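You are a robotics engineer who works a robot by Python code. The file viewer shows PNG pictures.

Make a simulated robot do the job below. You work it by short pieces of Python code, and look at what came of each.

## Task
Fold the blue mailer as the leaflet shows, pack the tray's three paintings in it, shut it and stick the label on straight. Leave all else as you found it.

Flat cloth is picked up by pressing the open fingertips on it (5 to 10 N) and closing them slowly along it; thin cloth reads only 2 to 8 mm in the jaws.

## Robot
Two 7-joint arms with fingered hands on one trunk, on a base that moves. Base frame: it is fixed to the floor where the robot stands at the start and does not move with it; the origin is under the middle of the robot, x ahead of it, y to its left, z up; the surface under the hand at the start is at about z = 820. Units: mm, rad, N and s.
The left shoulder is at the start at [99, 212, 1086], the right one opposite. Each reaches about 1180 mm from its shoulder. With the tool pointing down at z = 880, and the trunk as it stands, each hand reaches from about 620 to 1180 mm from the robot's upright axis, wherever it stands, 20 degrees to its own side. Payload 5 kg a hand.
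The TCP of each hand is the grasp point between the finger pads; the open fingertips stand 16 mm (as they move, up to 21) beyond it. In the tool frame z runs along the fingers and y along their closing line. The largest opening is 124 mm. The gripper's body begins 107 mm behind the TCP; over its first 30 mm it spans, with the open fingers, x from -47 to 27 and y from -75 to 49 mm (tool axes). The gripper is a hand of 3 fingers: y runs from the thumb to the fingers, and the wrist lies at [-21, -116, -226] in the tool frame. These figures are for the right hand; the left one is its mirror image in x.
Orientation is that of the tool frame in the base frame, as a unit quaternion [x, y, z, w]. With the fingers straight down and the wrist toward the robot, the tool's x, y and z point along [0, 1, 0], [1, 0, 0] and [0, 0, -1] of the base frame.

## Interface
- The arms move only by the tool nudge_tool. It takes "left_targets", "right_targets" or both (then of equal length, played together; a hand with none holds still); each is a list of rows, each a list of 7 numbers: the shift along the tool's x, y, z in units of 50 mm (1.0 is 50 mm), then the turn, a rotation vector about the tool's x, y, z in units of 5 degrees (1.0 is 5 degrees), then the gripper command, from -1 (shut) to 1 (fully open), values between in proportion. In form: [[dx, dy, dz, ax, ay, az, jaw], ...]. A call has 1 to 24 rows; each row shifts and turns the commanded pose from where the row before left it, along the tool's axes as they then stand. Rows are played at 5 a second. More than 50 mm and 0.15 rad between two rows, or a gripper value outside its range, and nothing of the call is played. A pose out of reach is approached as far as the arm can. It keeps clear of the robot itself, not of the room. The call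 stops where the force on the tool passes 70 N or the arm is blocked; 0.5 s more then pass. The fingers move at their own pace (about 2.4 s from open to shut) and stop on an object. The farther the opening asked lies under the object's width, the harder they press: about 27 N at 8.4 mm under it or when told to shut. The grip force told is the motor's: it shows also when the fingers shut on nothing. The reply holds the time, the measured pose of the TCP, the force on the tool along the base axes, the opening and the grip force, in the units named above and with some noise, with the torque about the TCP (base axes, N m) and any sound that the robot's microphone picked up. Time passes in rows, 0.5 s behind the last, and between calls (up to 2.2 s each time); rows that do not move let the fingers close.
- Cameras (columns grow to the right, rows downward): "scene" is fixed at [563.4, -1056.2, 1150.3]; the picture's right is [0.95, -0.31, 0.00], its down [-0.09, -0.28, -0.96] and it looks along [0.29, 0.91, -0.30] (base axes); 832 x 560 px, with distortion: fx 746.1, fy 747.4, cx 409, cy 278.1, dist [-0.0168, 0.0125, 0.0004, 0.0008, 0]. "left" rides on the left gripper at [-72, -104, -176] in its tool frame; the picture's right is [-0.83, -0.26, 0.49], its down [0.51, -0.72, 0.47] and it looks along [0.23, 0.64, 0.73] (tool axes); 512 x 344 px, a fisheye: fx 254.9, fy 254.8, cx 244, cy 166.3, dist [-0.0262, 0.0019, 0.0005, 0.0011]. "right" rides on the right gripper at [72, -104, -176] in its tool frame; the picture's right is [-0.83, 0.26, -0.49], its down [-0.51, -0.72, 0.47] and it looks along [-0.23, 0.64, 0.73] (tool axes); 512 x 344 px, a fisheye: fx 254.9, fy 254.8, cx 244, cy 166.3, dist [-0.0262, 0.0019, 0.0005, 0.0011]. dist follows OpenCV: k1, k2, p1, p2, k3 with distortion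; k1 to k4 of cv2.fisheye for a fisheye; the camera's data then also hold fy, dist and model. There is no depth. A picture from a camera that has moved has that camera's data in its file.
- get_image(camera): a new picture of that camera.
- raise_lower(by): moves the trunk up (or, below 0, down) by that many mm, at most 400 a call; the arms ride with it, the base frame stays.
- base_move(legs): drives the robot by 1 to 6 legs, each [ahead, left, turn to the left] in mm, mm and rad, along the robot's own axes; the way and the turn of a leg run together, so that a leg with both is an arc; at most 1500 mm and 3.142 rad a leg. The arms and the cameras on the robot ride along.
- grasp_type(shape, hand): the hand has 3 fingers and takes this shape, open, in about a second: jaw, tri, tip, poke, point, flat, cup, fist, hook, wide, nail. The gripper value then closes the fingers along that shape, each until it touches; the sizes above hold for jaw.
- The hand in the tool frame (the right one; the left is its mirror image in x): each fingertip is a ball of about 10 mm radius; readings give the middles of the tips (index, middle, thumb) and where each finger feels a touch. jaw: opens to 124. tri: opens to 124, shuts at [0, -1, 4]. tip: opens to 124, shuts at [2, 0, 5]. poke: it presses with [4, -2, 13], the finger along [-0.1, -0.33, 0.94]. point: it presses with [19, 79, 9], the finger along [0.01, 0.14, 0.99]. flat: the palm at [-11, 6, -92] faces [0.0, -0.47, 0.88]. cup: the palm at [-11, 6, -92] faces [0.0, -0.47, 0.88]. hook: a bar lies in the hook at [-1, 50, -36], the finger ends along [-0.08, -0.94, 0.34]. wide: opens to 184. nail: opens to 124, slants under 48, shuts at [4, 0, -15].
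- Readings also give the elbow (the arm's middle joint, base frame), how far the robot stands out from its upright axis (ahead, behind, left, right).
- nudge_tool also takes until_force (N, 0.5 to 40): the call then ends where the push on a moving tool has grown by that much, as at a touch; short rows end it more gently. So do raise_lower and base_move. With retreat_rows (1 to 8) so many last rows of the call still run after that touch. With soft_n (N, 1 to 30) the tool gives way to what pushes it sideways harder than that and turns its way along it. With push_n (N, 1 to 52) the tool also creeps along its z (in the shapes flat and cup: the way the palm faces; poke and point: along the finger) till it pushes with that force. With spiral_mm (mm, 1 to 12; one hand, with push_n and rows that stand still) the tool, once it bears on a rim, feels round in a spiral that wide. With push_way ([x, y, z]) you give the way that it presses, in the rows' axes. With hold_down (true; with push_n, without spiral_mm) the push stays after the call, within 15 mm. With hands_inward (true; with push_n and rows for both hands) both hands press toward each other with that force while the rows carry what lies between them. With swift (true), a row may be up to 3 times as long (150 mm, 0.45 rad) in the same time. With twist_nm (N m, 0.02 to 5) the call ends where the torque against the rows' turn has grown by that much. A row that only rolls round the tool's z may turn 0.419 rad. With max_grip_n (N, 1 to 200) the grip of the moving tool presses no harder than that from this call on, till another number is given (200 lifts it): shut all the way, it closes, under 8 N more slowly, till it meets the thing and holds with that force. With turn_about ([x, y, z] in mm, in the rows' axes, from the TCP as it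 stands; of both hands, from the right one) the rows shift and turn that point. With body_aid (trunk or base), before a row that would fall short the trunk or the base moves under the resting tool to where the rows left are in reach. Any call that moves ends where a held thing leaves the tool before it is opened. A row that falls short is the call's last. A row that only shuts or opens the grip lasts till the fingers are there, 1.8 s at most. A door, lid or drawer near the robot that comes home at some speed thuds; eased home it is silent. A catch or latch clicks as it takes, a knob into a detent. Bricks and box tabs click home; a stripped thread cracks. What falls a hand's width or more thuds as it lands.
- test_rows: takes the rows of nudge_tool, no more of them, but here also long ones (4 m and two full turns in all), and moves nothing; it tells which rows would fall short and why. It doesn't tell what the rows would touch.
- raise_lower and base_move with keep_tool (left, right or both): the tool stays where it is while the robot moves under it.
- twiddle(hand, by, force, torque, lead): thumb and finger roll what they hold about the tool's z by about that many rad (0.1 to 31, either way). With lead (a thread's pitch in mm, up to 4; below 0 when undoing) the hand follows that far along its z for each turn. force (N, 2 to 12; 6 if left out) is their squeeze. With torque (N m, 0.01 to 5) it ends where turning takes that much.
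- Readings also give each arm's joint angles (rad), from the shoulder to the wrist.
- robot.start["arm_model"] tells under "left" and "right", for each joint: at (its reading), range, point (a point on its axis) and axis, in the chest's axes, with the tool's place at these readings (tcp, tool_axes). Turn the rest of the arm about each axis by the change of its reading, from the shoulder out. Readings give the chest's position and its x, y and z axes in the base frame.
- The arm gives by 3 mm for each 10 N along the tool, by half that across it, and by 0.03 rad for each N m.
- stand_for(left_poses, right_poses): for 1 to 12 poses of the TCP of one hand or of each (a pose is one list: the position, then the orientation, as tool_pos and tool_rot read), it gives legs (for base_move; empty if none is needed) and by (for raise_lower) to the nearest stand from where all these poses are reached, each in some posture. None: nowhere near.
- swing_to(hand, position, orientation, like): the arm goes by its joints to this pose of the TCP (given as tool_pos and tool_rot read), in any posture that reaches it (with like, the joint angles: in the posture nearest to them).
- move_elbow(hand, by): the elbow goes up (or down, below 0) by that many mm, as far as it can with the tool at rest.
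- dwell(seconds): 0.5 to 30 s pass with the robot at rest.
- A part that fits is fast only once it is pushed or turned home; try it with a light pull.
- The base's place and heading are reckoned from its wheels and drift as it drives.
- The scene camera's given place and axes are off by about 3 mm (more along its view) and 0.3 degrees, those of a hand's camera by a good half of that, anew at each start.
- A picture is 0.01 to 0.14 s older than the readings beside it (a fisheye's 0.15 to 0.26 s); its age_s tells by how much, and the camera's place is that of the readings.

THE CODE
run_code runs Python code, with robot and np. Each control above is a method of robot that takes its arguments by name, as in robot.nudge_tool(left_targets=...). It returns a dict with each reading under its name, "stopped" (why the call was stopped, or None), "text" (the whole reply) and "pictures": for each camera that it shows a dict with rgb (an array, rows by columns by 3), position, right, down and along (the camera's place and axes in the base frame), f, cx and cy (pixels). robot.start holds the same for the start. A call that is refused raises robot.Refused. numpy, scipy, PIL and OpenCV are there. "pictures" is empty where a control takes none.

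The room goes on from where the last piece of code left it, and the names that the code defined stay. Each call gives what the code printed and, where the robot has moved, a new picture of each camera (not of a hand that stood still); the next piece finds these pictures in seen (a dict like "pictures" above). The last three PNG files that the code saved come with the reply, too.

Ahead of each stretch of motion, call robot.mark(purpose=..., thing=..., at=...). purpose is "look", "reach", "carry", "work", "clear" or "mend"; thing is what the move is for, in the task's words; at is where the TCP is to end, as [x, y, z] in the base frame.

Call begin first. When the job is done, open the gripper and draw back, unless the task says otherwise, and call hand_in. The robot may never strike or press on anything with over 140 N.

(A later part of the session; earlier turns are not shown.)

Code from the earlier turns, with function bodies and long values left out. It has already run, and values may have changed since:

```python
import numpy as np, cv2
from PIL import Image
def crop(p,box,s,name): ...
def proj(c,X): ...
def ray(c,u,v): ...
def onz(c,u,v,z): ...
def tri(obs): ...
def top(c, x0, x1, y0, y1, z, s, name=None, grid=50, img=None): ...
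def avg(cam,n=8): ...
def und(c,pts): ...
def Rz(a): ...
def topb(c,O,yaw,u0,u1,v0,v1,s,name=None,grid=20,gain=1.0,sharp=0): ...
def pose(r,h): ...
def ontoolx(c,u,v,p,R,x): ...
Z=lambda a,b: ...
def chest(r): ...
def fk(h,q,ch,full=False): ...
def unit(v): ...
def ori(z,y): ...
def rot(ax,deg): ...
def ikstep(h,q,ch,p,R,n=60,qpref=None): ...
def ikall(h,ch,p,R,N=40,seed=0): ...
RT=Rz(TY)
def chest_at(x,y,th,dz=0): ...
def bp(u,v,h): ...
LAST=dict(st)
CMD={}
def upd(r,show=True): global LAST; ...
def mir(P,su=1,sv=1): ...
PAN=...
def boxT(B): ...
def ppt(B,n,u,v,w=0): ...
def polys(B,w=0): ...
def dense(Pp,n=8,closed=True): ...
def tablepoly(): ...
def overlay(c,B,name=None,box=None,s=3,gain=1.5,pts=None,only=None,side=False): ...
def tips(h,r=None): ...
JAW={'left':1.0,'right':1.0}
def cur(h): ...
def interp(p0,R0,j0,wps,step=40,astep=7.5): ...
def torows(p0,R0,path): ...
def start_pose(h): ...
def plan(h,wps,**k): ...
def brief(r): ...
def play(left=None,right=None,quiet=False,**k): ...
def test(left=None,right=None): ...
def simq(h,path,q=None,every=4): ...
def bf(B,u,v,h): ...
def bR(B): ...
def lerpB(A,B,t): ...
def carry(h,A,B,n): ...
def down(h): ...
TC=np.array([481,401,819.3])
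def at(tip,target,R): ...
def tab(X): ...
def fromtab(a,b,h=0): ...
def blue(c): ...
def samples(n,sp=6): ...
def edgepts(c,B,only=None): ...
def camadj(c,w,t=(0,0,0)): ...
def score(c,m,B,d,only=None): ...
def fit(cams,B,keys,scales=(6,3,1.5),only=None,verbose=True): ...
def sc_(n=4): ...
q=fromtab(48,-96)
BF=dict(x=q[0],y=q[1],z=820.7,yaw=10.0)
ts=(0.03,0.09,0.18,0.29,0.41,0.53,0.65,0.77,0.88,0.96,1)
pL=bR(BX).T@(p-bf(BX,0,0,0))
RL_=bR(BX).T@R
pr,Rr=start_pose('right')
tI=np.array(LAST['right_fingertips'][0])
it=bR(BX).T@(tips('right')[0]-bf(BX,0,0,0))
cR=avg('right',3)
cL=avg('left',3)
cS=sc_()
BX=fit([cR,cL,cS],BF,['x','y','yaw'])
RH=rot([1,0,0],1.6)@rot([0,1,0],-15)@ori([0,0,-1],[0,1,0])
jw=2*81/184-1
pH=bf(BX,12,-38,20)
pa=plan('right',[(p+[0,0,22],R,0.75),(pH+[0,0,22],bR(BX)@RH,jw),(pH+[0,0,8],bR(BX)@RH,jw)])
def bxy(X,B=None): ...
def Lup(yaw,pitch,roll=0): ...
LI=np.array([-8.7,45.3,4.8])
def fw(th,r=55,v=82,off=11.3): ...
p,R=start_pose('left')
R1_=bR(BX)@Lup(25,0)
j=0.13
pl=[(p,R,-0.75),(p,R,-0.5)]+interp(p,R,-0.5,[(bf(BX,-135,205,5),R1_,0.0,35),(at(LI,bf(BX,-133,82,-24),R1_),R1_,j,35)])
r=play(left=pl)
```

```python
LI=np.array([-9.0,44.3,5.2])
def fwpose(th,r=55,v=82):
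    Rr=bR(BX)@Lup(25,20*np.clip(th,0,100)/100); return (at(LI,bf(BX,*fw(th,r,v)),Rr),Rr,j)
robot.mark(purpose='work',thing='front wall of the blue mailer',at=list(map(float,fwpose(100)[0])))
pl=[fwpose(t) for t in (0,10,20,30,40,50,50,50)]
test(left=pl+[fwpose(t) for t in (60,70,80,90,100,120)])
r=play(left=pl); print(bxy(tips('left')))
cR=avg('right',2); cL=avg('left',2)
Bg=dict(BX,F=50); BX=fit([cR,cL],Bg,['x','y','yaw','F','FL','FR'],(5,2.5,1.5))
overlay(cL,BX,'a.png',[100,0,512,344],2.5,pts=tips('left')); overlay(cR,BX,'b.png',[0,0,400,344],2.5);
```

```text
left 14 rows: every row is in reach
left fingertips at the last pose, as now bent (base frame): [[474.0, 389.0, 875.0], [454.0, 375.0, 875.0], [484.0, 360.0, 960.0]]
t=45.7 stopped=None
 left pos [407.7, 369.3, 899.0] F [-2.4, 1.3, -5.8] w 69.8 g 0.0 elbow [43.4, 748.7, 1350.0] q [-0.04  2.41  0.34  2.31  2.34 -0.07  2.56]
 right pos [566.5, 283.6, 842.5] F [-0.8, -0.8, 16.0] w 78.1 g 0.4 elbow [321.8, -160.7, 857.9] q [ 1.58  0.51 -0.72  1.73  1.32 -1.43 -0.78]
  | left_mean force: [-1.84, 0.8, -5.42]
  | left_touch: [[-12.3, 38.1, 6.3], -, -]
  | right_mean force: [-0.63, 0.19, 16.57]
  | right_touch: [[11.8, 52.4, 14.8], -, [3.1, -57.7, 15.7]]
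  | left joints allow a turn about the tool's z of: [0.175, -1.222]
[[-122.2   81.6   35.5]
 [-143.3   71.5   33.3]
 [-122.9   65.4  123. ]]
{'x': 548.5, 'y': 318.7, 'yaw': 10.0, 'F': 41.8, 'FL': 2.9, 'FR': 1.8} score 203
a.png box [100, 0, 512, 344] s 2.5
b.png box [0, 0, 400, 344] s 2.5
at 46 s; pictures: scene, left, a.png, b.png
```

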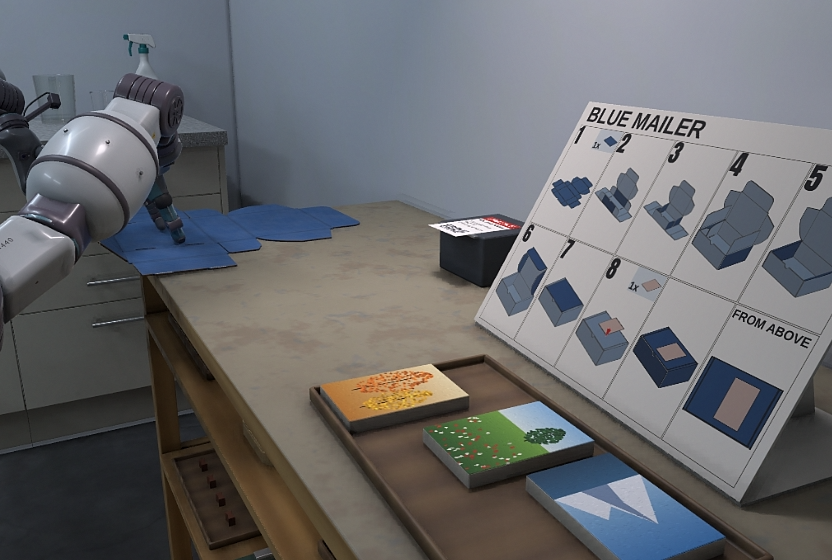

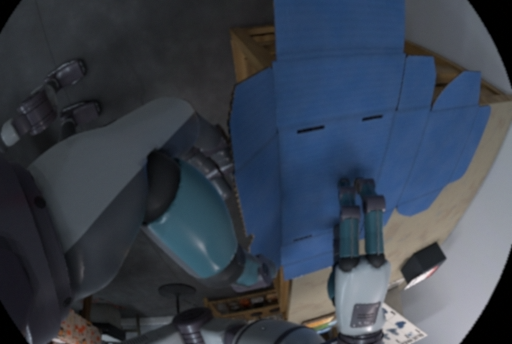

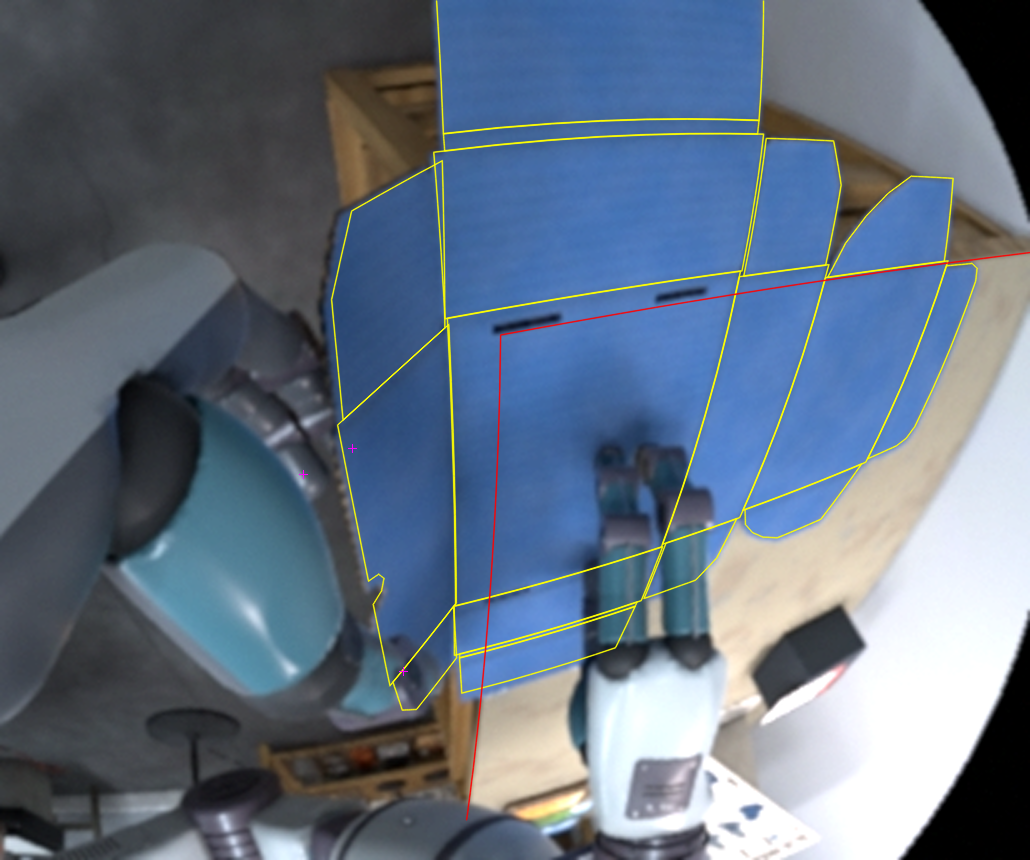

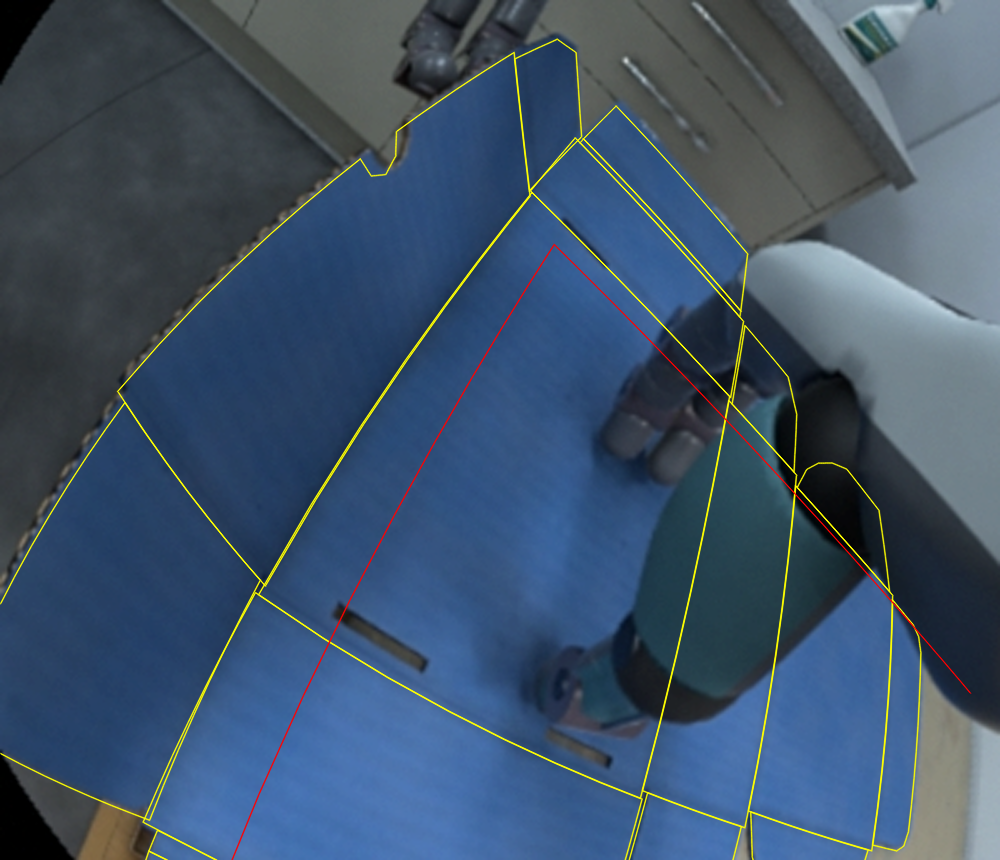

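```python
BX=dict(BX,x=548,y=318.5,yaw=10.3,FL=0,FR=0)
p,R=start_pose('right')
r=play(right=[(p,R,jw)]*4,push_n=25,push_way=down('right'))
pl=[fwpose(t) for t in (60,70,80,90,100,108,108,108)]
r=play(left=pl); print(bxy(tips('left')))
cR=avg('right',2); cL=avg('left',2)
Bg=dict(BX,F=104); BX=fit([cR,cL],Bg,['x','y','yaw','F','FL','FR'],(5,2.5,1.5))
overlay(cL,BX,'a.png',[100,0,512,344],2.5,pts=tips('left')); overlay(cR,BX,'b.png',[0,0,400,344],2.5);
```

```text
t=46.8 stopped=None
 left pos [407.1, 370.0, 901.0] F [-1.5, 0.7, -4.2] w 69.6 g 0.0 elbow [43.4, 748.7, 1350.0] q [-0.04  2.41  0.34  2.31  2.34 -0.07  2.56]
 right pos [565.3, 283.4, 838.6] F [-0.2, 0.7, 24.2] w 78.0 g 0.2 elbow [320.1, -159.8, 856.7] q [ 1.57  0.51 -0.72  1.73  1.31 -1.43 -0.77]
  | left_mean force: [-2.13, 0.76, -4.5]
  | left_touch: [[-14.3, 38.3, 6.0], -, -]
  | right_mean force: [-0.52, 0.37, 20.34]
  | right_touch: [[12.6, 52.3, 14.6], -, [2.1, -57.8, 14.9]]
  | right joints allow a turn about the tool's z of: [2.269, -2.618]
t=48.8 stopped=None
 left pos [461.4, 372.5, 921.4] F [-3.8, -0.2, 0.9] w 69.4 g 0.1 elbow [70.1, 719.9, 1373.2] q [-0.04  2.5   0.46  2.14  2.37 -0.34  2.65]
 right pos [565.4, 283.3, 838.5] F [0.0, 0.7, 24.3] w 77.7 g 0.6 elbow [320.1, -159.8, 856.7] q [ 1.57  0.51 -0.72  1.73  1.31 -1.43 -0.77]
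  | left_mean force: [-3.54, -0.86, 0.13]
  | left_touch: [[-13.9, 44.3, 16.4], -, -]
  | right_mean force: [-0.71, 0.38, 24.38]
  | right_touch: [[10.9, 54.1, 14.4], -, [2.0, -56.9, 15.6]]
  | left joints allow a turn about the tool's z of: [0.175, -1.047]
[[-71.5  81.1  58.8]
 [-94.3  71.2  56.8]
 [-67.3  51.4 142.7]]
{'x': 546.6, 'y': 318.4, 'yaw': 9.9, 'F': 104.9, 'FL': -0.3, 'FR': -1.0} score 295
a.png box [100, 0, 512, 344] s 2.5
b.png box [0, 0, 400, 344] s 2.5
at 49 s; pictures: scene, left, a.png, b.png
```

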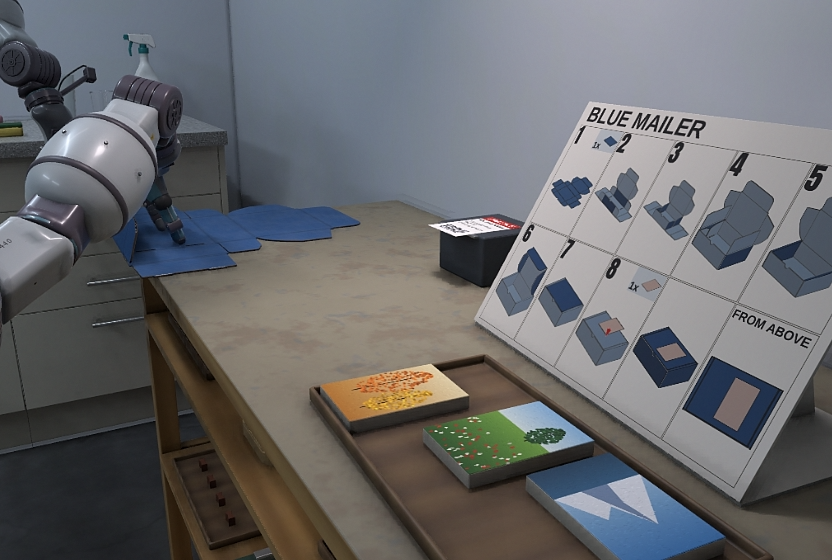

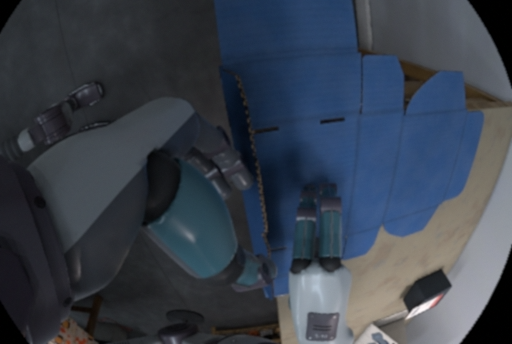

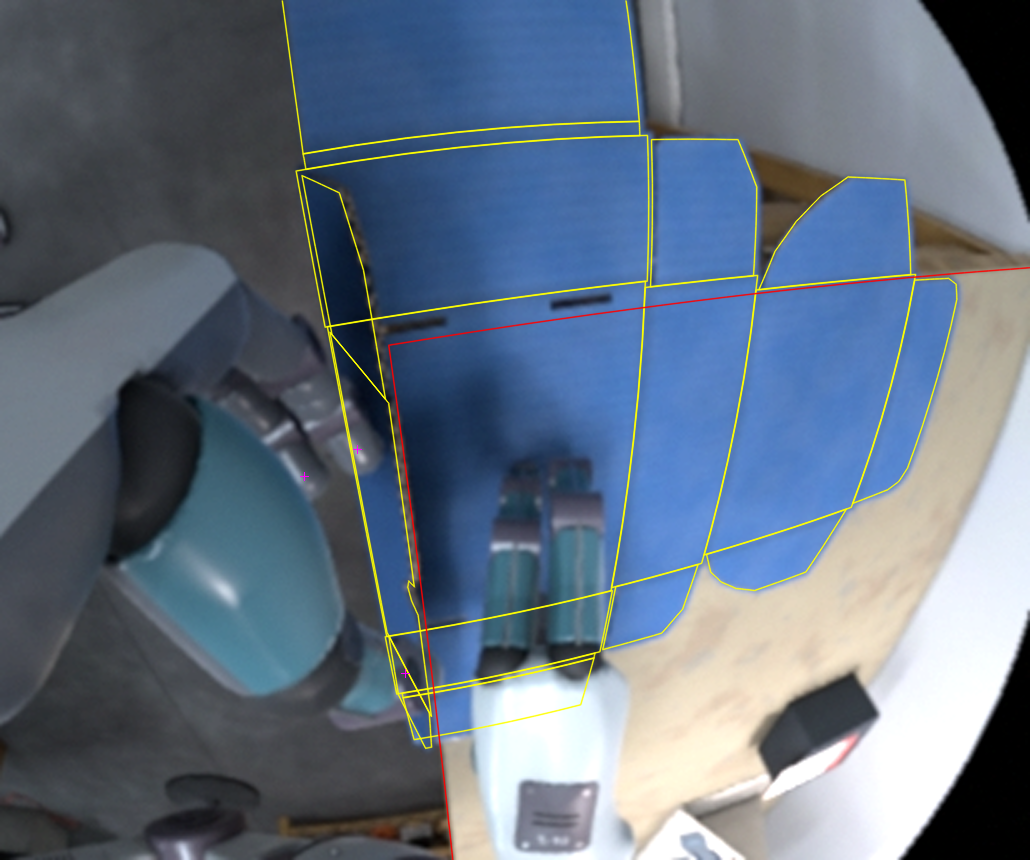

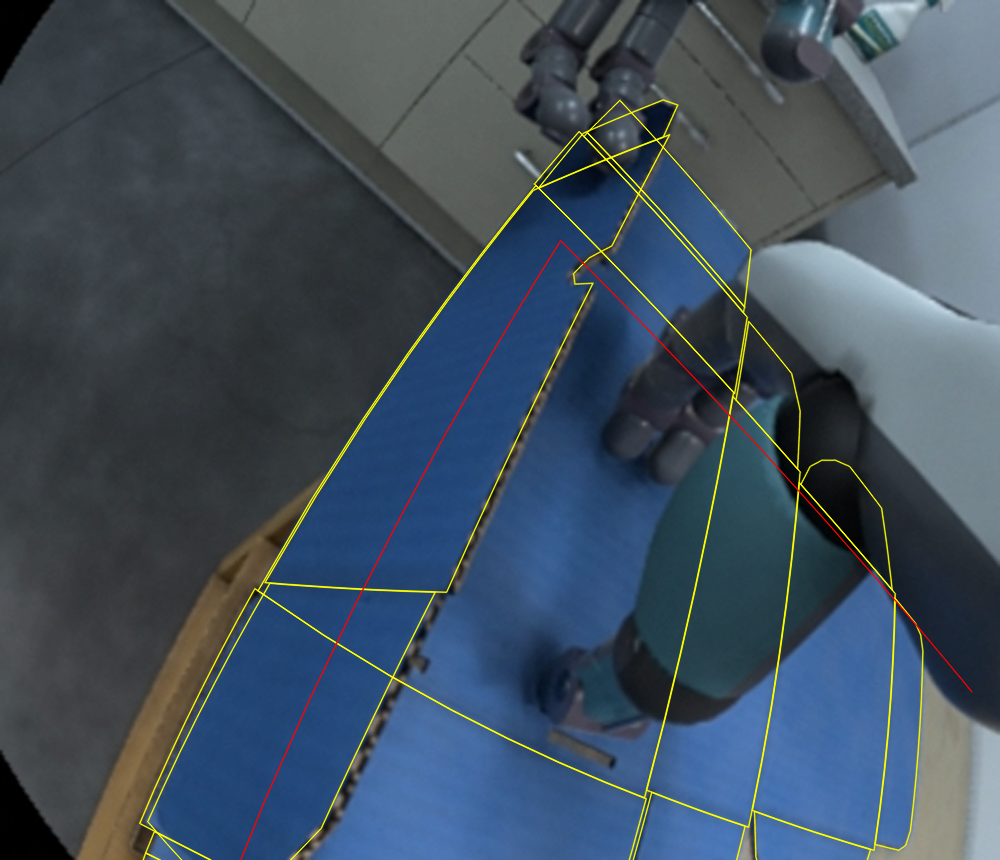

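```python
p,R=start_pose('left'); u_=bR(BX)[:,0]
robot.mark(purpose='clear',thing='front wall of the blue mailer',at=list(map(float,p-u_*45)))
r=play(left=[(p-u_*d,R,j) for d in (12,28,45,45)]); print(bxy(tips('left')))
cR=avg('right',2); cL=avg('left',2)
best=None
for F in (70,80,90,100):
    Bg=dict(BX,F=F); s_=sum(score(c,cv2.GaussianBlur(blue(c),(0,0),3),Bg,4) for c in (cR,cL)); print(F,s_)
    if best is None or s_>best[0]: best=(s_,Bg)
BX=fit([cR,cL],best[1],['x','y','yaw','F'],(5,2.5,1.5))
overlay(cL,BX,'a.png',[100,0,512,344],2.5,pts=tips('left')); overlay(cR,BX,'b.png',[0,0,400,344],2.5);
```

```text
t=50.7 stopped=None
 left pos [418.3, 367.2, 919.9] F [1.0, -1.3, -0.7] w 70.5 g 0.1 elbow [49.0, 711.2, 1398.7] q [ 0.04  2.51  0.39  2.25  2.34 -0.26  2.69]
 right pos [565.4, 283.3, 838.5] F [-1.0, -0.3, 24.5] w 77.7 g 0.6 elbow [320.1, -159.8, 856.7] q [ 1.57  0.51 -0.72  1.73  1.31 -1.43 -0.77]
  | right_touch: [[12.5, 54.3, 14.9], -, [1.6, -56.4, 14.8]]
  | left joints allow a turn about the tool's z of: [0.0, -1.047]
[[-114.9   82.9   54.7]
 [-136.6   72.8   55.3]
 [-109.7   52.8  141.1]]
70 330.85068
80 258.30414
90 254.23215
100 256.47253
{'x': 547.8, 'y': 319.9, 'yaw': 10.0, 'F': 69.7} score 250
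a.png box [100, 0, 512, 344] s 2.5
b.png box [0, 0, 400, 344] s 2.5
at 51 s; pictures: scene, left, a.png, b.png
```

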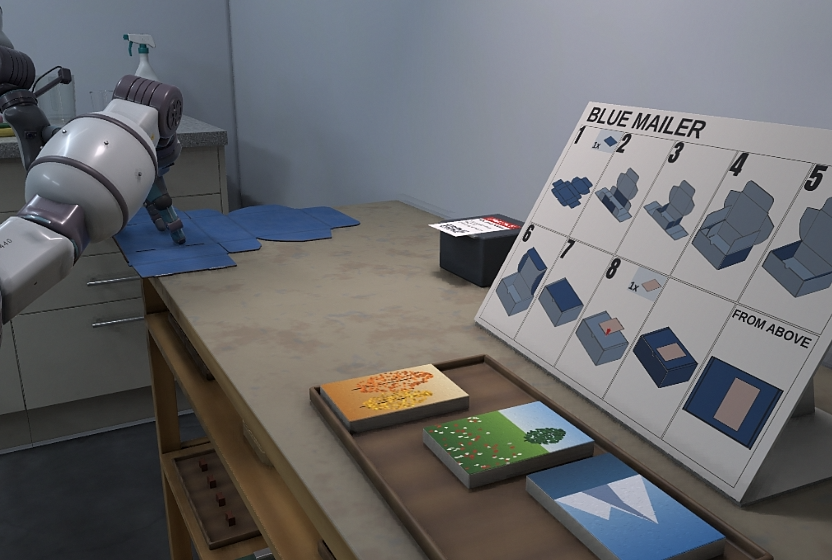

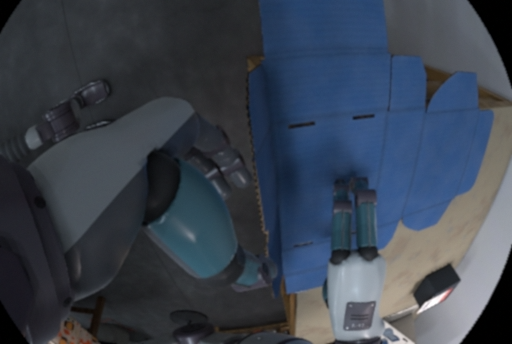

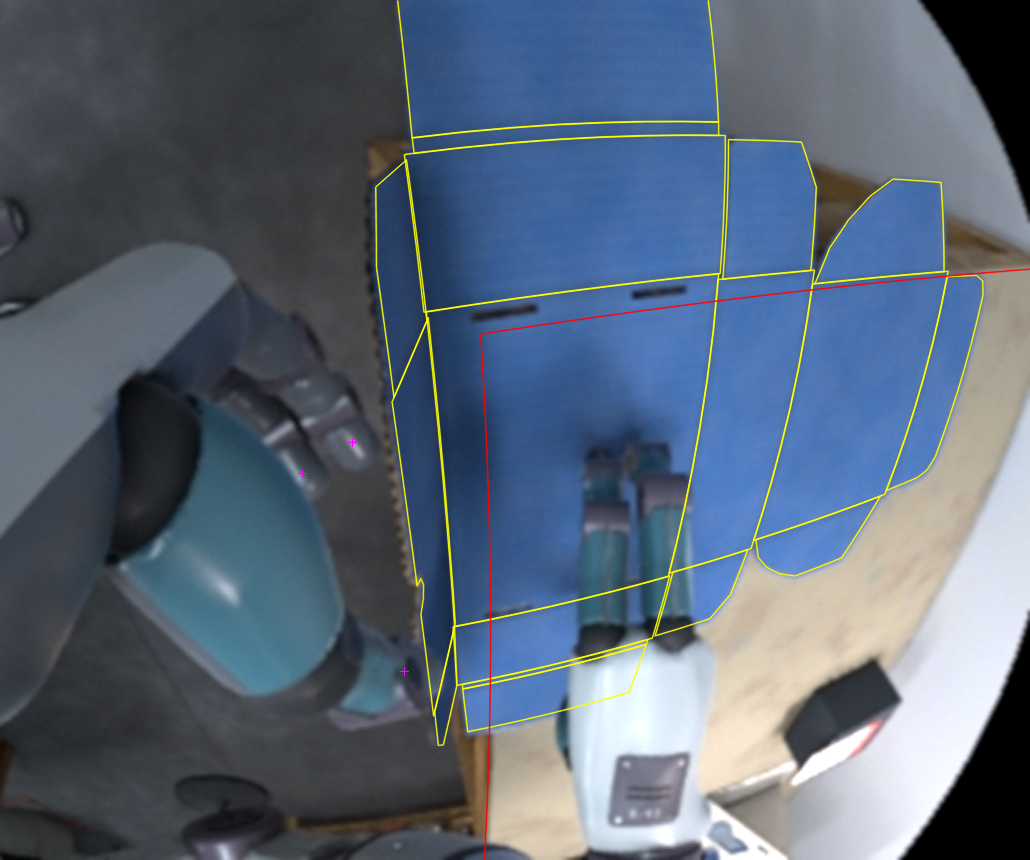

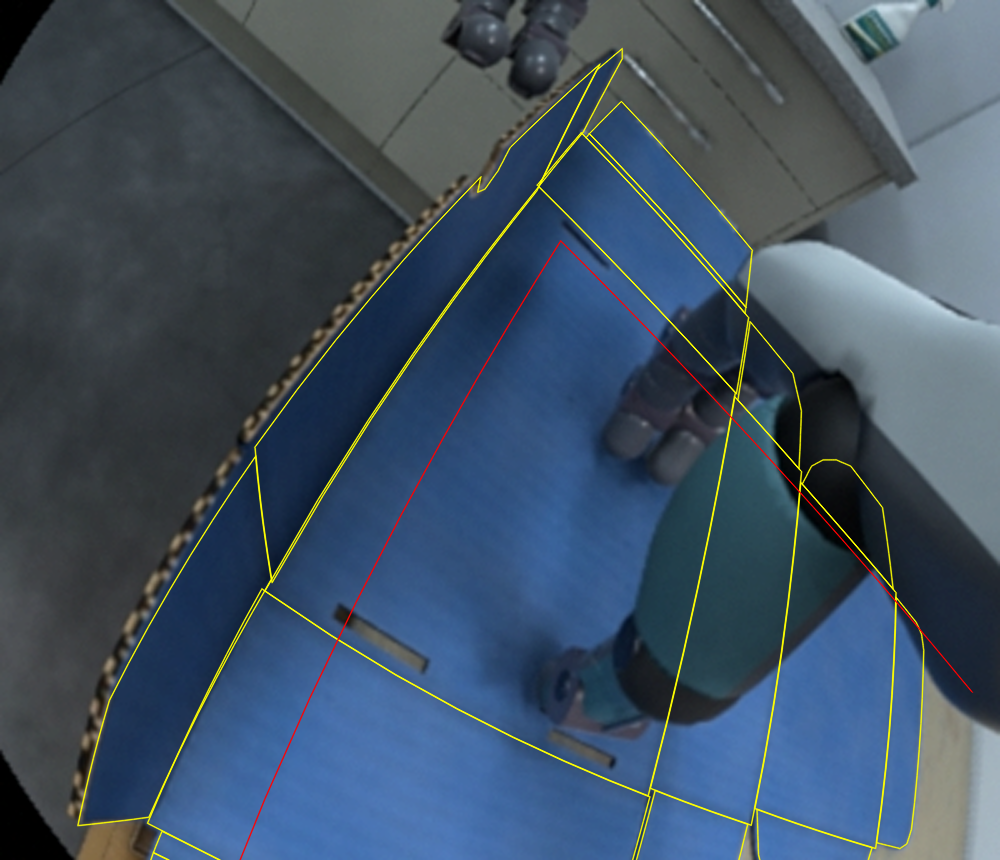

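```python
BX=dict(BX,x=547.5,y=319,yaw=10.0)
def fwpose(th,r=55,v=82):
    Rr=bR(BX)@Lup(25,20); return (at(LI,bf(BX,*fw(th,r,v)),Rr),Rr,j)
pl=[fwpose(t) for t in (75,95,110,122,129,133,133,133)]
test(left=pl)
robot.mark(purpose='work',thing='front wall of the blue mailer',at=list(map(float,pl[-1][0])))
r=play(left=pl); print(bxy(tips('left')))
cR=avg('right',2); cL=avg('left',2)
Bo=fit([cR,cL],dict(BX,F=130),['x','y','yaw','F'],(4,2.5,1.5))
pl=[fwpose(t) for t in (120,100)]+[fwpose(78,58,90),fwpose(70,62,110)]
robot.mark(purpose='clear',thing='front wall of the blue mailer',at=list(map(float,pl[-1][0])))
r=play(left=pl)
def scan(cams,B,key,vals,d=4):
    ms=[cv2.GaussianBlur(blue(c),(0,0),d*.7) for c in cams]
    s_=[sum(score(c,m,dict(B,**{key:v}),d) for c,m in zip(cams,ms)) for v in vals]
    return dict(B,**{key:float(vals[int(np.argmax(s_))])})
cR=avg('right',2); cL=avg('left',2)
BX=fit([cR,cL],scan([cR,cL],BX,'F',np.arange(70,110,3.)),['x','y','yaw','F'],(4,2.5,1.5))
overlay(cL,BX,'a.png',[100,0,512,344],2.5,pts=tips('left')); overlay(cR,BX,'b.png',[0,0,400,344],2.5);
```

```text
left 8 rows: every row is in reach
left fingertips at the last pose, as now bent (base frame): [[485.0, 392.0, 868.0], [466.0, 378.0, 868.0], [496.0, 363.0, 954.0]]
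t=52.8 stopped=None
 left pos [484.3, 378.1, 913.2] F [-4.7, -1.0, 1.8] w 69.5 g 0.0 elbow [84.5, 720.9, 1356.9] q [-0.1   2.5   0.49  2.08  2.37 -0.37  2.62]
 right pos [565.4, 283.2, 838.5] F [0.4, 0.4, 24.3] w 77.7 g 0.9 elbow [320.1, -159.8, 856.7] q [ 1.57  0.51 -0.72  1.73  1.31 -1.43 -0.78]
  | left_mean force: [-4.71, 0.16, 1.74]
  | left_touch: [[-13.6, 45.9, 16.2], -, -]
  | right_mean force: [-0.33, 0.4, 23.49]
  | right_touch: [[10.9, 54.5, 15.3], -, [2.7, -57.6, 14.5]]
  | left joints allow a turn about the tool's z of: [0.175, -1.047]
[[-48.6  82.2  50.1]
 [-70.9  71.8  48.7]
 [-43.5  51.8 134.4]]
{'x': 546.7, 'y': 318.3, 'yaw': 9.9, 'F': 131.1} score 255
t=54.1 stopped=None
 left pos [420.5, 394.4, 918.3] F [0.8, -0.4, 0.2] w 70.0 g 0.0 elbow [30.9, 739.5, 1376.5] q [ 0.04  2.44  0.37  2.23  2.32 -0.32  2.65]
 right pos [565.4, 283.5, 838.5] F [-2.5, 0.5, 25.3] w 77.7 g 0.4 elbow [320.1, -159.8, 856.7] q [ 1.57  0.51 -0.72  1.73  1.31 -1.43 -0.78]
  | right_touch: [[11.9, 53.8, 14.8], -, [2.0, -56.7, 15.3]]
  | left joints allow a turn about the tool's z of: [0.175, -1.047]
{'x': 546.7, 'y': 318.7, 'yaw': 10.0, 'F': 87.9} score 361
a.png box [100, 0, 512, 344] s 2.5
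b.png box [0, 0, 400, 344] s 2.5
at 54 s; pictures: scene, left, a.png, b.png
```

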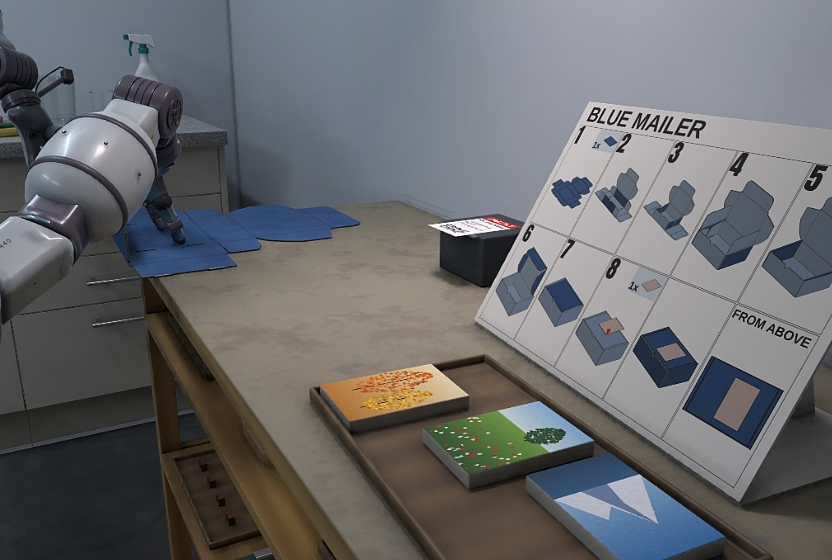

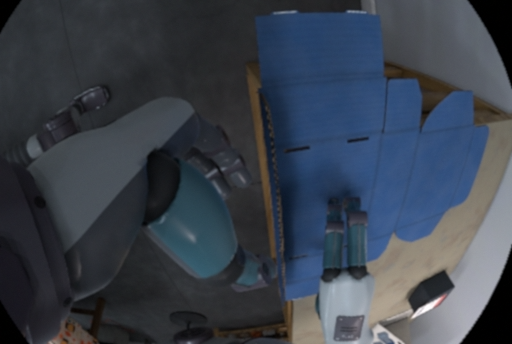

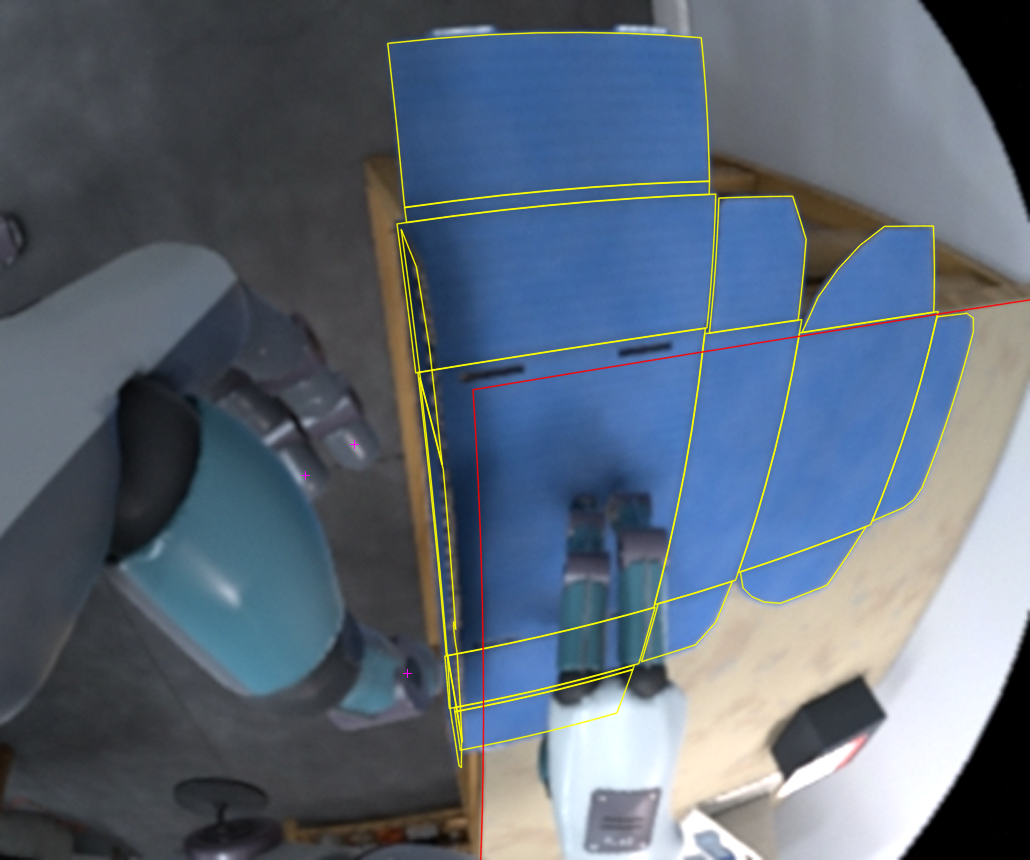

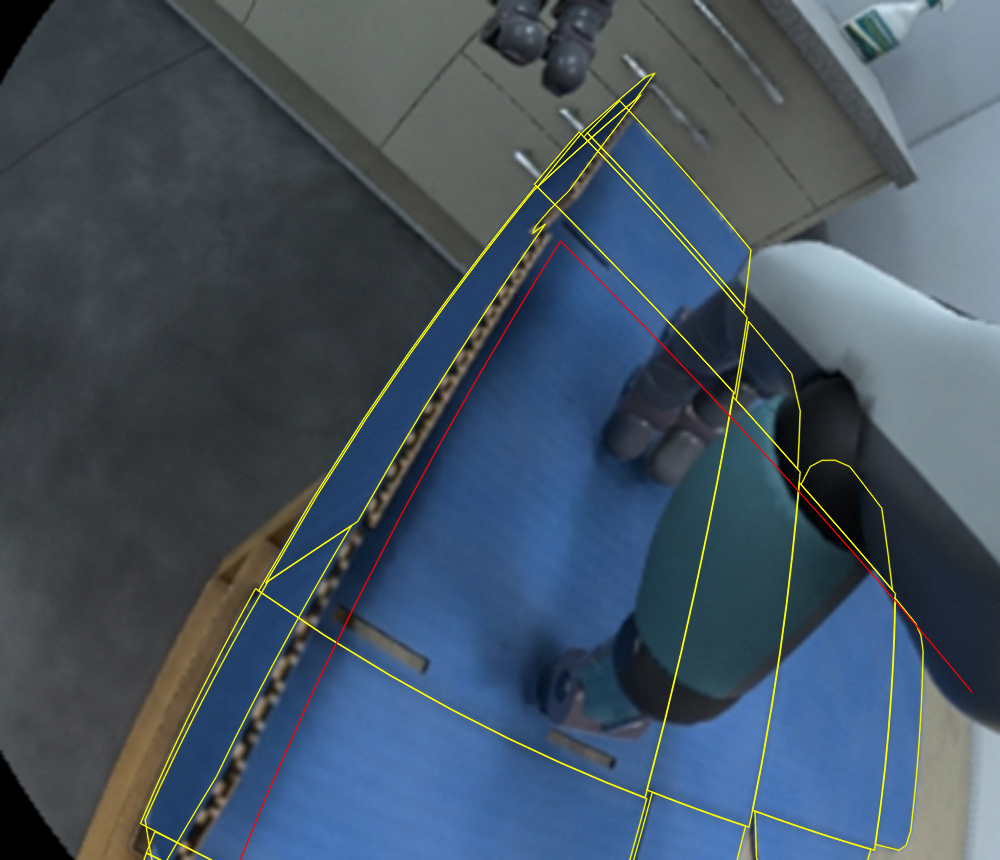

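```python
BX=dict(BX,F=89)
def chain(base,pts,ytip):
    base=np.array(base,float); pts=np.array(pts,float); d=pts[-1][1:]-base[1:]; L=np.linalg.norm(d)
    a0=np.arctan2(d[0],d[1]); a1=np.arcsin(np.clip((ytip-base[1])/L,-1,1)); c_,s_=np.cos(a1-a0),np.sin(a1-a0)
    return lambda Q:np.array([[q[0],base[1]+c_*(q[1]-base[1])+s_*(q[2]-base[2]),base[2]-s_*(q[1]-base[1])+c_*(q[2]-base[2])] for q in Q])
def handmodel(h,w):
    out={}; yt=w/2+10
    def seg(name,Pp,rr):
        for i in range(len(Pp)-1):
            n=max(2,int(np.linalg.norm(Pp[i+1]-Pp[i])/7))
            for t in np.linspace(0,1,n+1)[:-1]: out.setdefault(name,[]).append(np.r_[Pp[i]+(Pp[i+1]-Pp[i])*t,rr[i]+(rr[i+1]-rr[i])*t])
    for nm,x,Pp,rr,nail in (('index',9,[(0,40,-92),(0,70,-52),(0,76,-18),(0,71.6,3.4)],[11,11,10,10],(0,77.5,13.3)),('middle',-16,[(0,43,-97),(0,78,-53),(0,80,-16),(0,72,4.6)],[11,11,10,10],(0,77.5,14.5)),('thumb',0,[(0,-38,-117),(0,-51,-67),(0,-64,-26),(0,-72.3,2)],[18,15,11.5,10],(0,-80.7,12.2))):
        f=chain(Pp[0],Pp,yt if nm!='thumb' else -yt); Q=f(Pp)+[x,0,0]; seg(nm,Q,rr)
        out[nm+'tip']=[np.r_[Q[-1],10]]+[np.r_[f([nail])[0]+[x+dx,0,0],0.3] for dx in (-5,5)]
    for x in (-19,-5,10): seg('palm',np.array([(x,32,-102),(x,-5,-117),(x,-55,-147)],float),[16,18,24])
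    seg('wrist',np.array([(-21,-65,-158),(-21,-116,-225),(-21,-117,-226)],float),[36,48,48])
    out['cam']=[np.array([72,-104,-176,16.]),np.array([45,-90,-172,8.])]
    out={k:np.array(v) for k,v in out.items()}
    if h=='left':
        for v in out.values(): v[:,0]*=-1
    return out
MAXW={'left':124,'right':184}
def handw(h,p,R,j):
    return {k:np.c_[v[:,:3]@R.T+p,v[:,3]] for k,v in handmodel(h,(j+1)/2*MAXW[h]).items()}
def tipt(h,j,name): return handmodel(h,(j+1)/2*MAXW[h])[name+'tip'][0][:3]
def pdist(X,M,poly):
    Y=(X-M[:3,3])@M[:3,:3]; Pp=np.array(poly,float); q=Y[:,:2]; d=np.full(len(Y),1e9); ins=np.zeros(len(Y),bool)
    for a,b in zip(Pp,np.roll(Pp,-1,0)):
        t=np.clip((q-a)@(b-a)/((b-a)@(b-a)),0,1); d=np.minimum(d,np.linalg.norm(q-a-t[:,None]*(b-a),axis=1))
        if a[1]!=b[1]: ins^=((a[1]>q[:,1])!=(b[1]>q[:,1]))&(q[:,0]<(b[0]-a[0])*(q[:,1]-a[1])/(b[1]-a[1])+a[0])
    d[ins]=0; return np.hypot(d,np.maximum(np.abs(Y[:,2])-1.3,0))
def clear(h,ps,B,other=None,lim=4):
    H=handw(h,*ps); T=boxT(B); o=[]
    for k,S_ in H.items():
        for n in PAN:
            d=(pdist(S_[:,:3],T[n],PAN[n][3])-S_[:,3]).min()
            if d<lim: o.append('%s-%s %.0f'%(k,n,d))
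        t=(S_[:,:3]-TC)@RT; d=(np.linalg.norm(np.maximum(np.c_[-t[:,0],t[:,1],t[:,2]],0),axis=1)-S_[:,3]).min()
        if d<lim: o.append('%s-TABLE %.0f'%(k,d))
        if other is not None:
            for k2,S2 in other.items():
                d=(np.linalg.norm(S_[:,None,:3]-S2[None,:,:3],axis=2)-S_[:,None,3]-S2[None,:,3]).min()
                if d<lim+8: o.append('%s-other.%s %.0f'%(k,k2,d))
    return o
def nowhand(h): return handw(h,*cur(h),JAW[h])
def drawhand(c,H,name,box=None,s=3,gain=1.5):
    box=box or [0,0,c['rgb'].shape[1],c['rgb'].shape[0]]
    im=cv2.resize(np.clip(c['rgb'][box[1]:box[3],box[0]:box[2]]*gain,0,255).astype(np.uint8),None,fx=s,fy=s,interpolation=cv2.INTER_CUBIC)
    for S_ in H.values():
        for q in S_[::2]:
            uv=(proj(c,q[:3])-box[:2]+.5)*s-.5; rr=np.linalg.norm(proj(c,q[:3]+c['down']*q[3])-proj(c,q[:3]))*s
            cv2.circle(im,(int(uv[0]),int(uv[1])),int(rr),(255,255,0),1)
    Image.fromarray(im).save(name)
drawhand(cL,nowhand('right'),'a.png',[260,150,420,344],5); drawhand(cR,nowhand('left'),'b.png',[150,0,350,80],6)
j=0.62; LM=tipt('left',j,'middle'); print(LM)
def bw(th,r=55,v=85,off=11.3):
    t=np.radians(th); return (76+r*np.cos(t)+off*np.sin(t),v,r*np.sin(t)-off*np.cos(t))
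def bwpose(th):
    Rr=bR(BX)@Lup(0,0,-np.interp(th,[40,133],[0,19])); return (at(LM,bf(BX,*bw(th,55,np.interp(th,[22,50],[108,84]))),Rr),Rr,j)
def lidangle(th,ps):
    t=bxy(ps[0]+ps[1]@tipt('left',j,'thumb')); c_=np.array([76+71*np.cos(np.radians(th)),71*np.sin(np.radians(th))]); d=t[[0,2]]-c_
    return min(0,np.degrees(np.arctan2(d[1],d[0])-np.arcsin(11.3/np.linalg.norm(d)))-th)
pr,Rr_=cur('right'); HR=(pr-bR(BX)[:,0]*12,Rr_,jw)
for th in (0,15,30,45,60,75,90,105,120,134):
    ps=bwpose(th); B_=dict(BX,B=th,D=lidangle(th,ps)); print(th,round(B_['D']),clear('left',ps,B_,handw('right',*HR)),'| R',clear('right',HR,B_))
```

```text
[16.   60.22  7.25]
0 0 ['index-DL 2', 'indextip-DL -0', 'middle-BL 2', 'middletip-B 1', 'middletip-BL -0'] | R ['indextip-base -2', 'indextip-TABLE -0', 'middletip-base 2', 'thumbtip-base -1', 'thumbtip-TABLE -0']
15 0 ['middle-BL 2', 'middletip-B 1', 'middletip-BL 0'] | R ['indextip-base -2', 'indextip-TABLE -0', 'middletip-base 2', 'thumbtip-base -1', 'thumbtip-TABLE -0']
30 0 ['middle-B 3', 'middle-BL -1', 'middletip-B 0', 'middletip-BL 0'] | R ['indextip-base -2', 'indextip-TABLE -0', 'middletip-base 2', 'thumbtip-base -1', 'thumbtip-TABLE -0']
45 0 ['middle-B 2', 'middle-BL -4', 'middletip-B 0'] | R ['indextip-base -2', 'indextip-TABLE -0', 'middletip-base 2', 'thumbtip-base -1', 'thumbtip-TABLE -0']
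60 0 ['middle-B 2', 'middle-BL -4', 'middletip-B -0'] | R ['indextip-base -2', 'indextip-TABLE -0', 'middletip-base 2', 'thumbtip-base -1', 'thumbtip-TABLE -0']
75 0 ['middle-B 1', 'middle-BL -2', 'middletip-B 0', 'thumb-DL -2'] | R ['indextip-base -2', 'indextip-TABLE -0', 'middletip-base 2', 'thumbtip-base -1', 'thumbtip-TABLE -0']
90 -9 ['middle-B 1', 'middle-BL -1', 'middletip-B -0', 'thumb-D -1', 'thumb-DL -10', 'thumbtip-D 0', 'thumbtip-DL 4'] | R ['indextip-base -2', 'indextip-TABLE -0', 'middletip-base 2', 'thumbtip-base -1', 'thumbtip-TABLE -0']
105 -23 ['middle-B -0', 'middle-BL -1', 'middletip-B -0', 'thumb-D -1', 'thumb-DL -10', 'thumbtip-D 0', 'thumbtip-DL 4'] | R ['indextip-base -2', 'indextip-TABLE -0', 'middletip-base 2', 'thumbtip-base -1', 'thumbtip-TABLE -0']
120 -35 ['middle-B -2', 'middle-BL -4', 'middletip-B -0', 'thumb-D -1', 'thumb-DL -10', 'thumbtip-D -0', 'thumbtip-DL 4'] | R ['indextip-base -2', 'indextip-TABLE -0', 'middletip-base 2', 'thumbtip-base -1', 'thumbtip-TABLE -0']
134 -47 ['middle-B -4', 'middle-BL -6', 'middletip-B 0', 'thumb-D -1', 'thumb-DL -10', 'thumbtip-D -0', 'thumbtip-DL 4'] | R ['indextip-base -2', 'indextip-TABLE -0', 'middletip-base 2', 'thumbtip-base -1', 'thumbtip-TABLE -0']
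at 54 s; pictures: a.png, b.png
```

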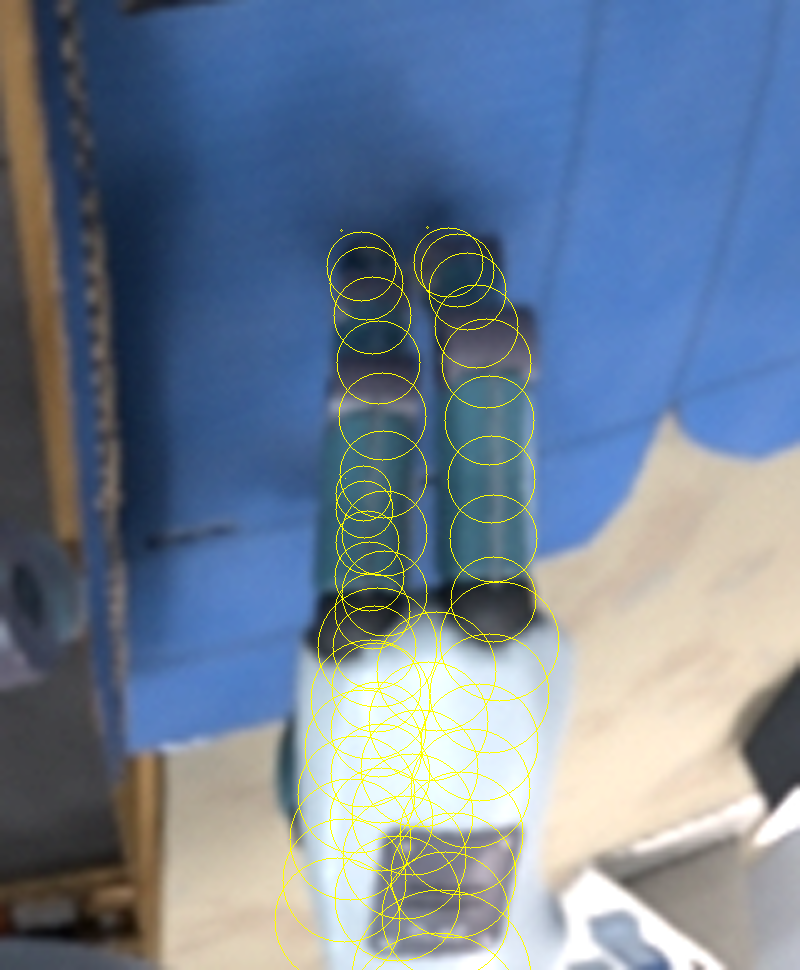

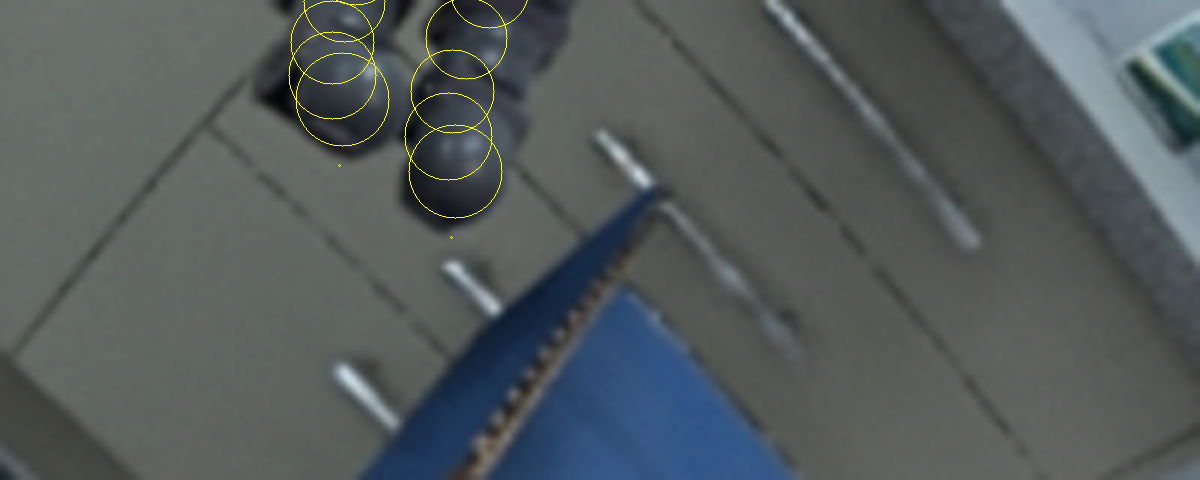

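```python
LM=np.array([16,60.2,5.0])
def bwpose(th,dh=0,dv=0):
    Rr=bR(BX)@Lup(0,np.interp(th,[60,125],[0,15]),-np.interp(th,[40,133],[0,19])); return (at(LM,bf(BX,*bw(th,55,np.interp(th,[20,50],[109,84])+dv))+[0,0,dh],Rr),Rr,j)
R0_=bR(BX)@Lup(0,0); R1_=bR(BX)@Lup(15,10)
wps=[(at(LM,bf(BX,-105,195,58),R1_),R1_,0.3),(at(LM,bf(BX,-50,215,55),R1_),R1_,0.45),(at(LM,bf(BX,105,208,35),R0_),R0_,j),(at(LM,bf(BX,133,202,-20),R0_),R0_,j,30),bwpose(0,-10)+(30,)]
pl=plan('left',wps)
for i,ps in enumerate(pl): 
    c_=clear('left',ps,BX,nowhand('right'))
    if c_: print(i,c_)
arc=[bwpose(t) for t in (0,10,20,30,40,50,62,75,90,105,120,136)]
test(left=pl+arc)
for th in (90,120,134):
    ps=bwpose(th); B_=dict(BX,B=th,D=lidangle(th,ps)); print(th,round(B_['D']),clear('left',ps,B_,handw('right',*HR)))
p,R=start_pose('right'); pa=[(p-bR(BX)[:,0]*11*t-[0,0,1.8*t],R,jw) for t in (0.3,0.7,1)]
robot.mark(purpose='reach',thing='back wall of the blue mailer',at=list(map(float,pl[-1][0])))
r=play(left=pl,right=pa); print(r['left_fingertips'],bxy(tips('left')),bxy(tips('right')))
cR=avg('right',2); cL=avg('left',2)
BX=fit([cR,cL],BX,['x','y','yaw','F'],(2.5,1.5))
overlay(cL,BX,'a.png',[100,0,512,344],2.5,pts=tips('left'));
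```

```text
1 ['index-FL 3', 'indextip-FL 1']
15 ['middletip-TABLE 3']
left 28 rows: every row is in reach
left fingertips at the last pose, as now bent (base frame): [[593.0, 407.0, 889.0], [571.0, 405.0, 881.0], [560.0, 380.0, 970.0]]
90 -9 ['middle-B 1', 'middle-BL -1', 'middletip-B 0', 'thumb-D -2', 'thumb-DL -10', 'thumbtip-D 0']
120 -36 ['middle-B -0', 'middle-BL -0', 'middletip-B -0', 'thumb-D -4', 'thumb-DL -11', 'thumbtip-D 0']
134 -47 ['middle-B -1', 'middle-BL -1', 'middletip-B -0', 'thumb-D -5', 'thumb-DL -12', 'thumbtip-D -0']
t=57.9 stopped=None
 left pos [672.0, 456.1, 860.5] F [-0.8, 0.3, -0.9] w 100.2 g 0.0 elbow [187.3, 743.7, 1073.6] q [-0.94  2.45  1.3   1.13  2.65 -1.1   1.62]
 right pos [556.9, 281.8, 837.0] F [4.9, 1.0, 27.6] w 78.8 g 0.8 elbow [315.0, -168.2, 852.1] q [ 1.56  0.52 -0.72  1.76  1.32 -1.42 -0.77]
  | right_touch: [[9.9, 55.2, 14.8], -, [-3.8, -56.4, 14.6]]
  | left joints allow a turn about the tool's z of: [1.047, -0.349]
  | right joints allow a turn about the tool's z of: [2.793, -2.618]
[[-8.8, 60.1, 5.4], [15.9, 59.8, 5.3], [0.6, -61.3, 4.0]] [[156.2 108.5 -20.3]
 [131.5 108.7 -20.1]
 [146.4 109.4 101.1]] [[ -1.2  13.   11.9]
 [ 19.1  12.2  16.9]
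 [ 13.2 -88.3  14.6]]
{'x': 544.7, 'y': 318.4, 'yaw': 10.2, 'F': 88.2} score 249
a.png box [100, 0, 512, 344] s 2.5
at 58 s; pictures: scene, right, left, a.png
```

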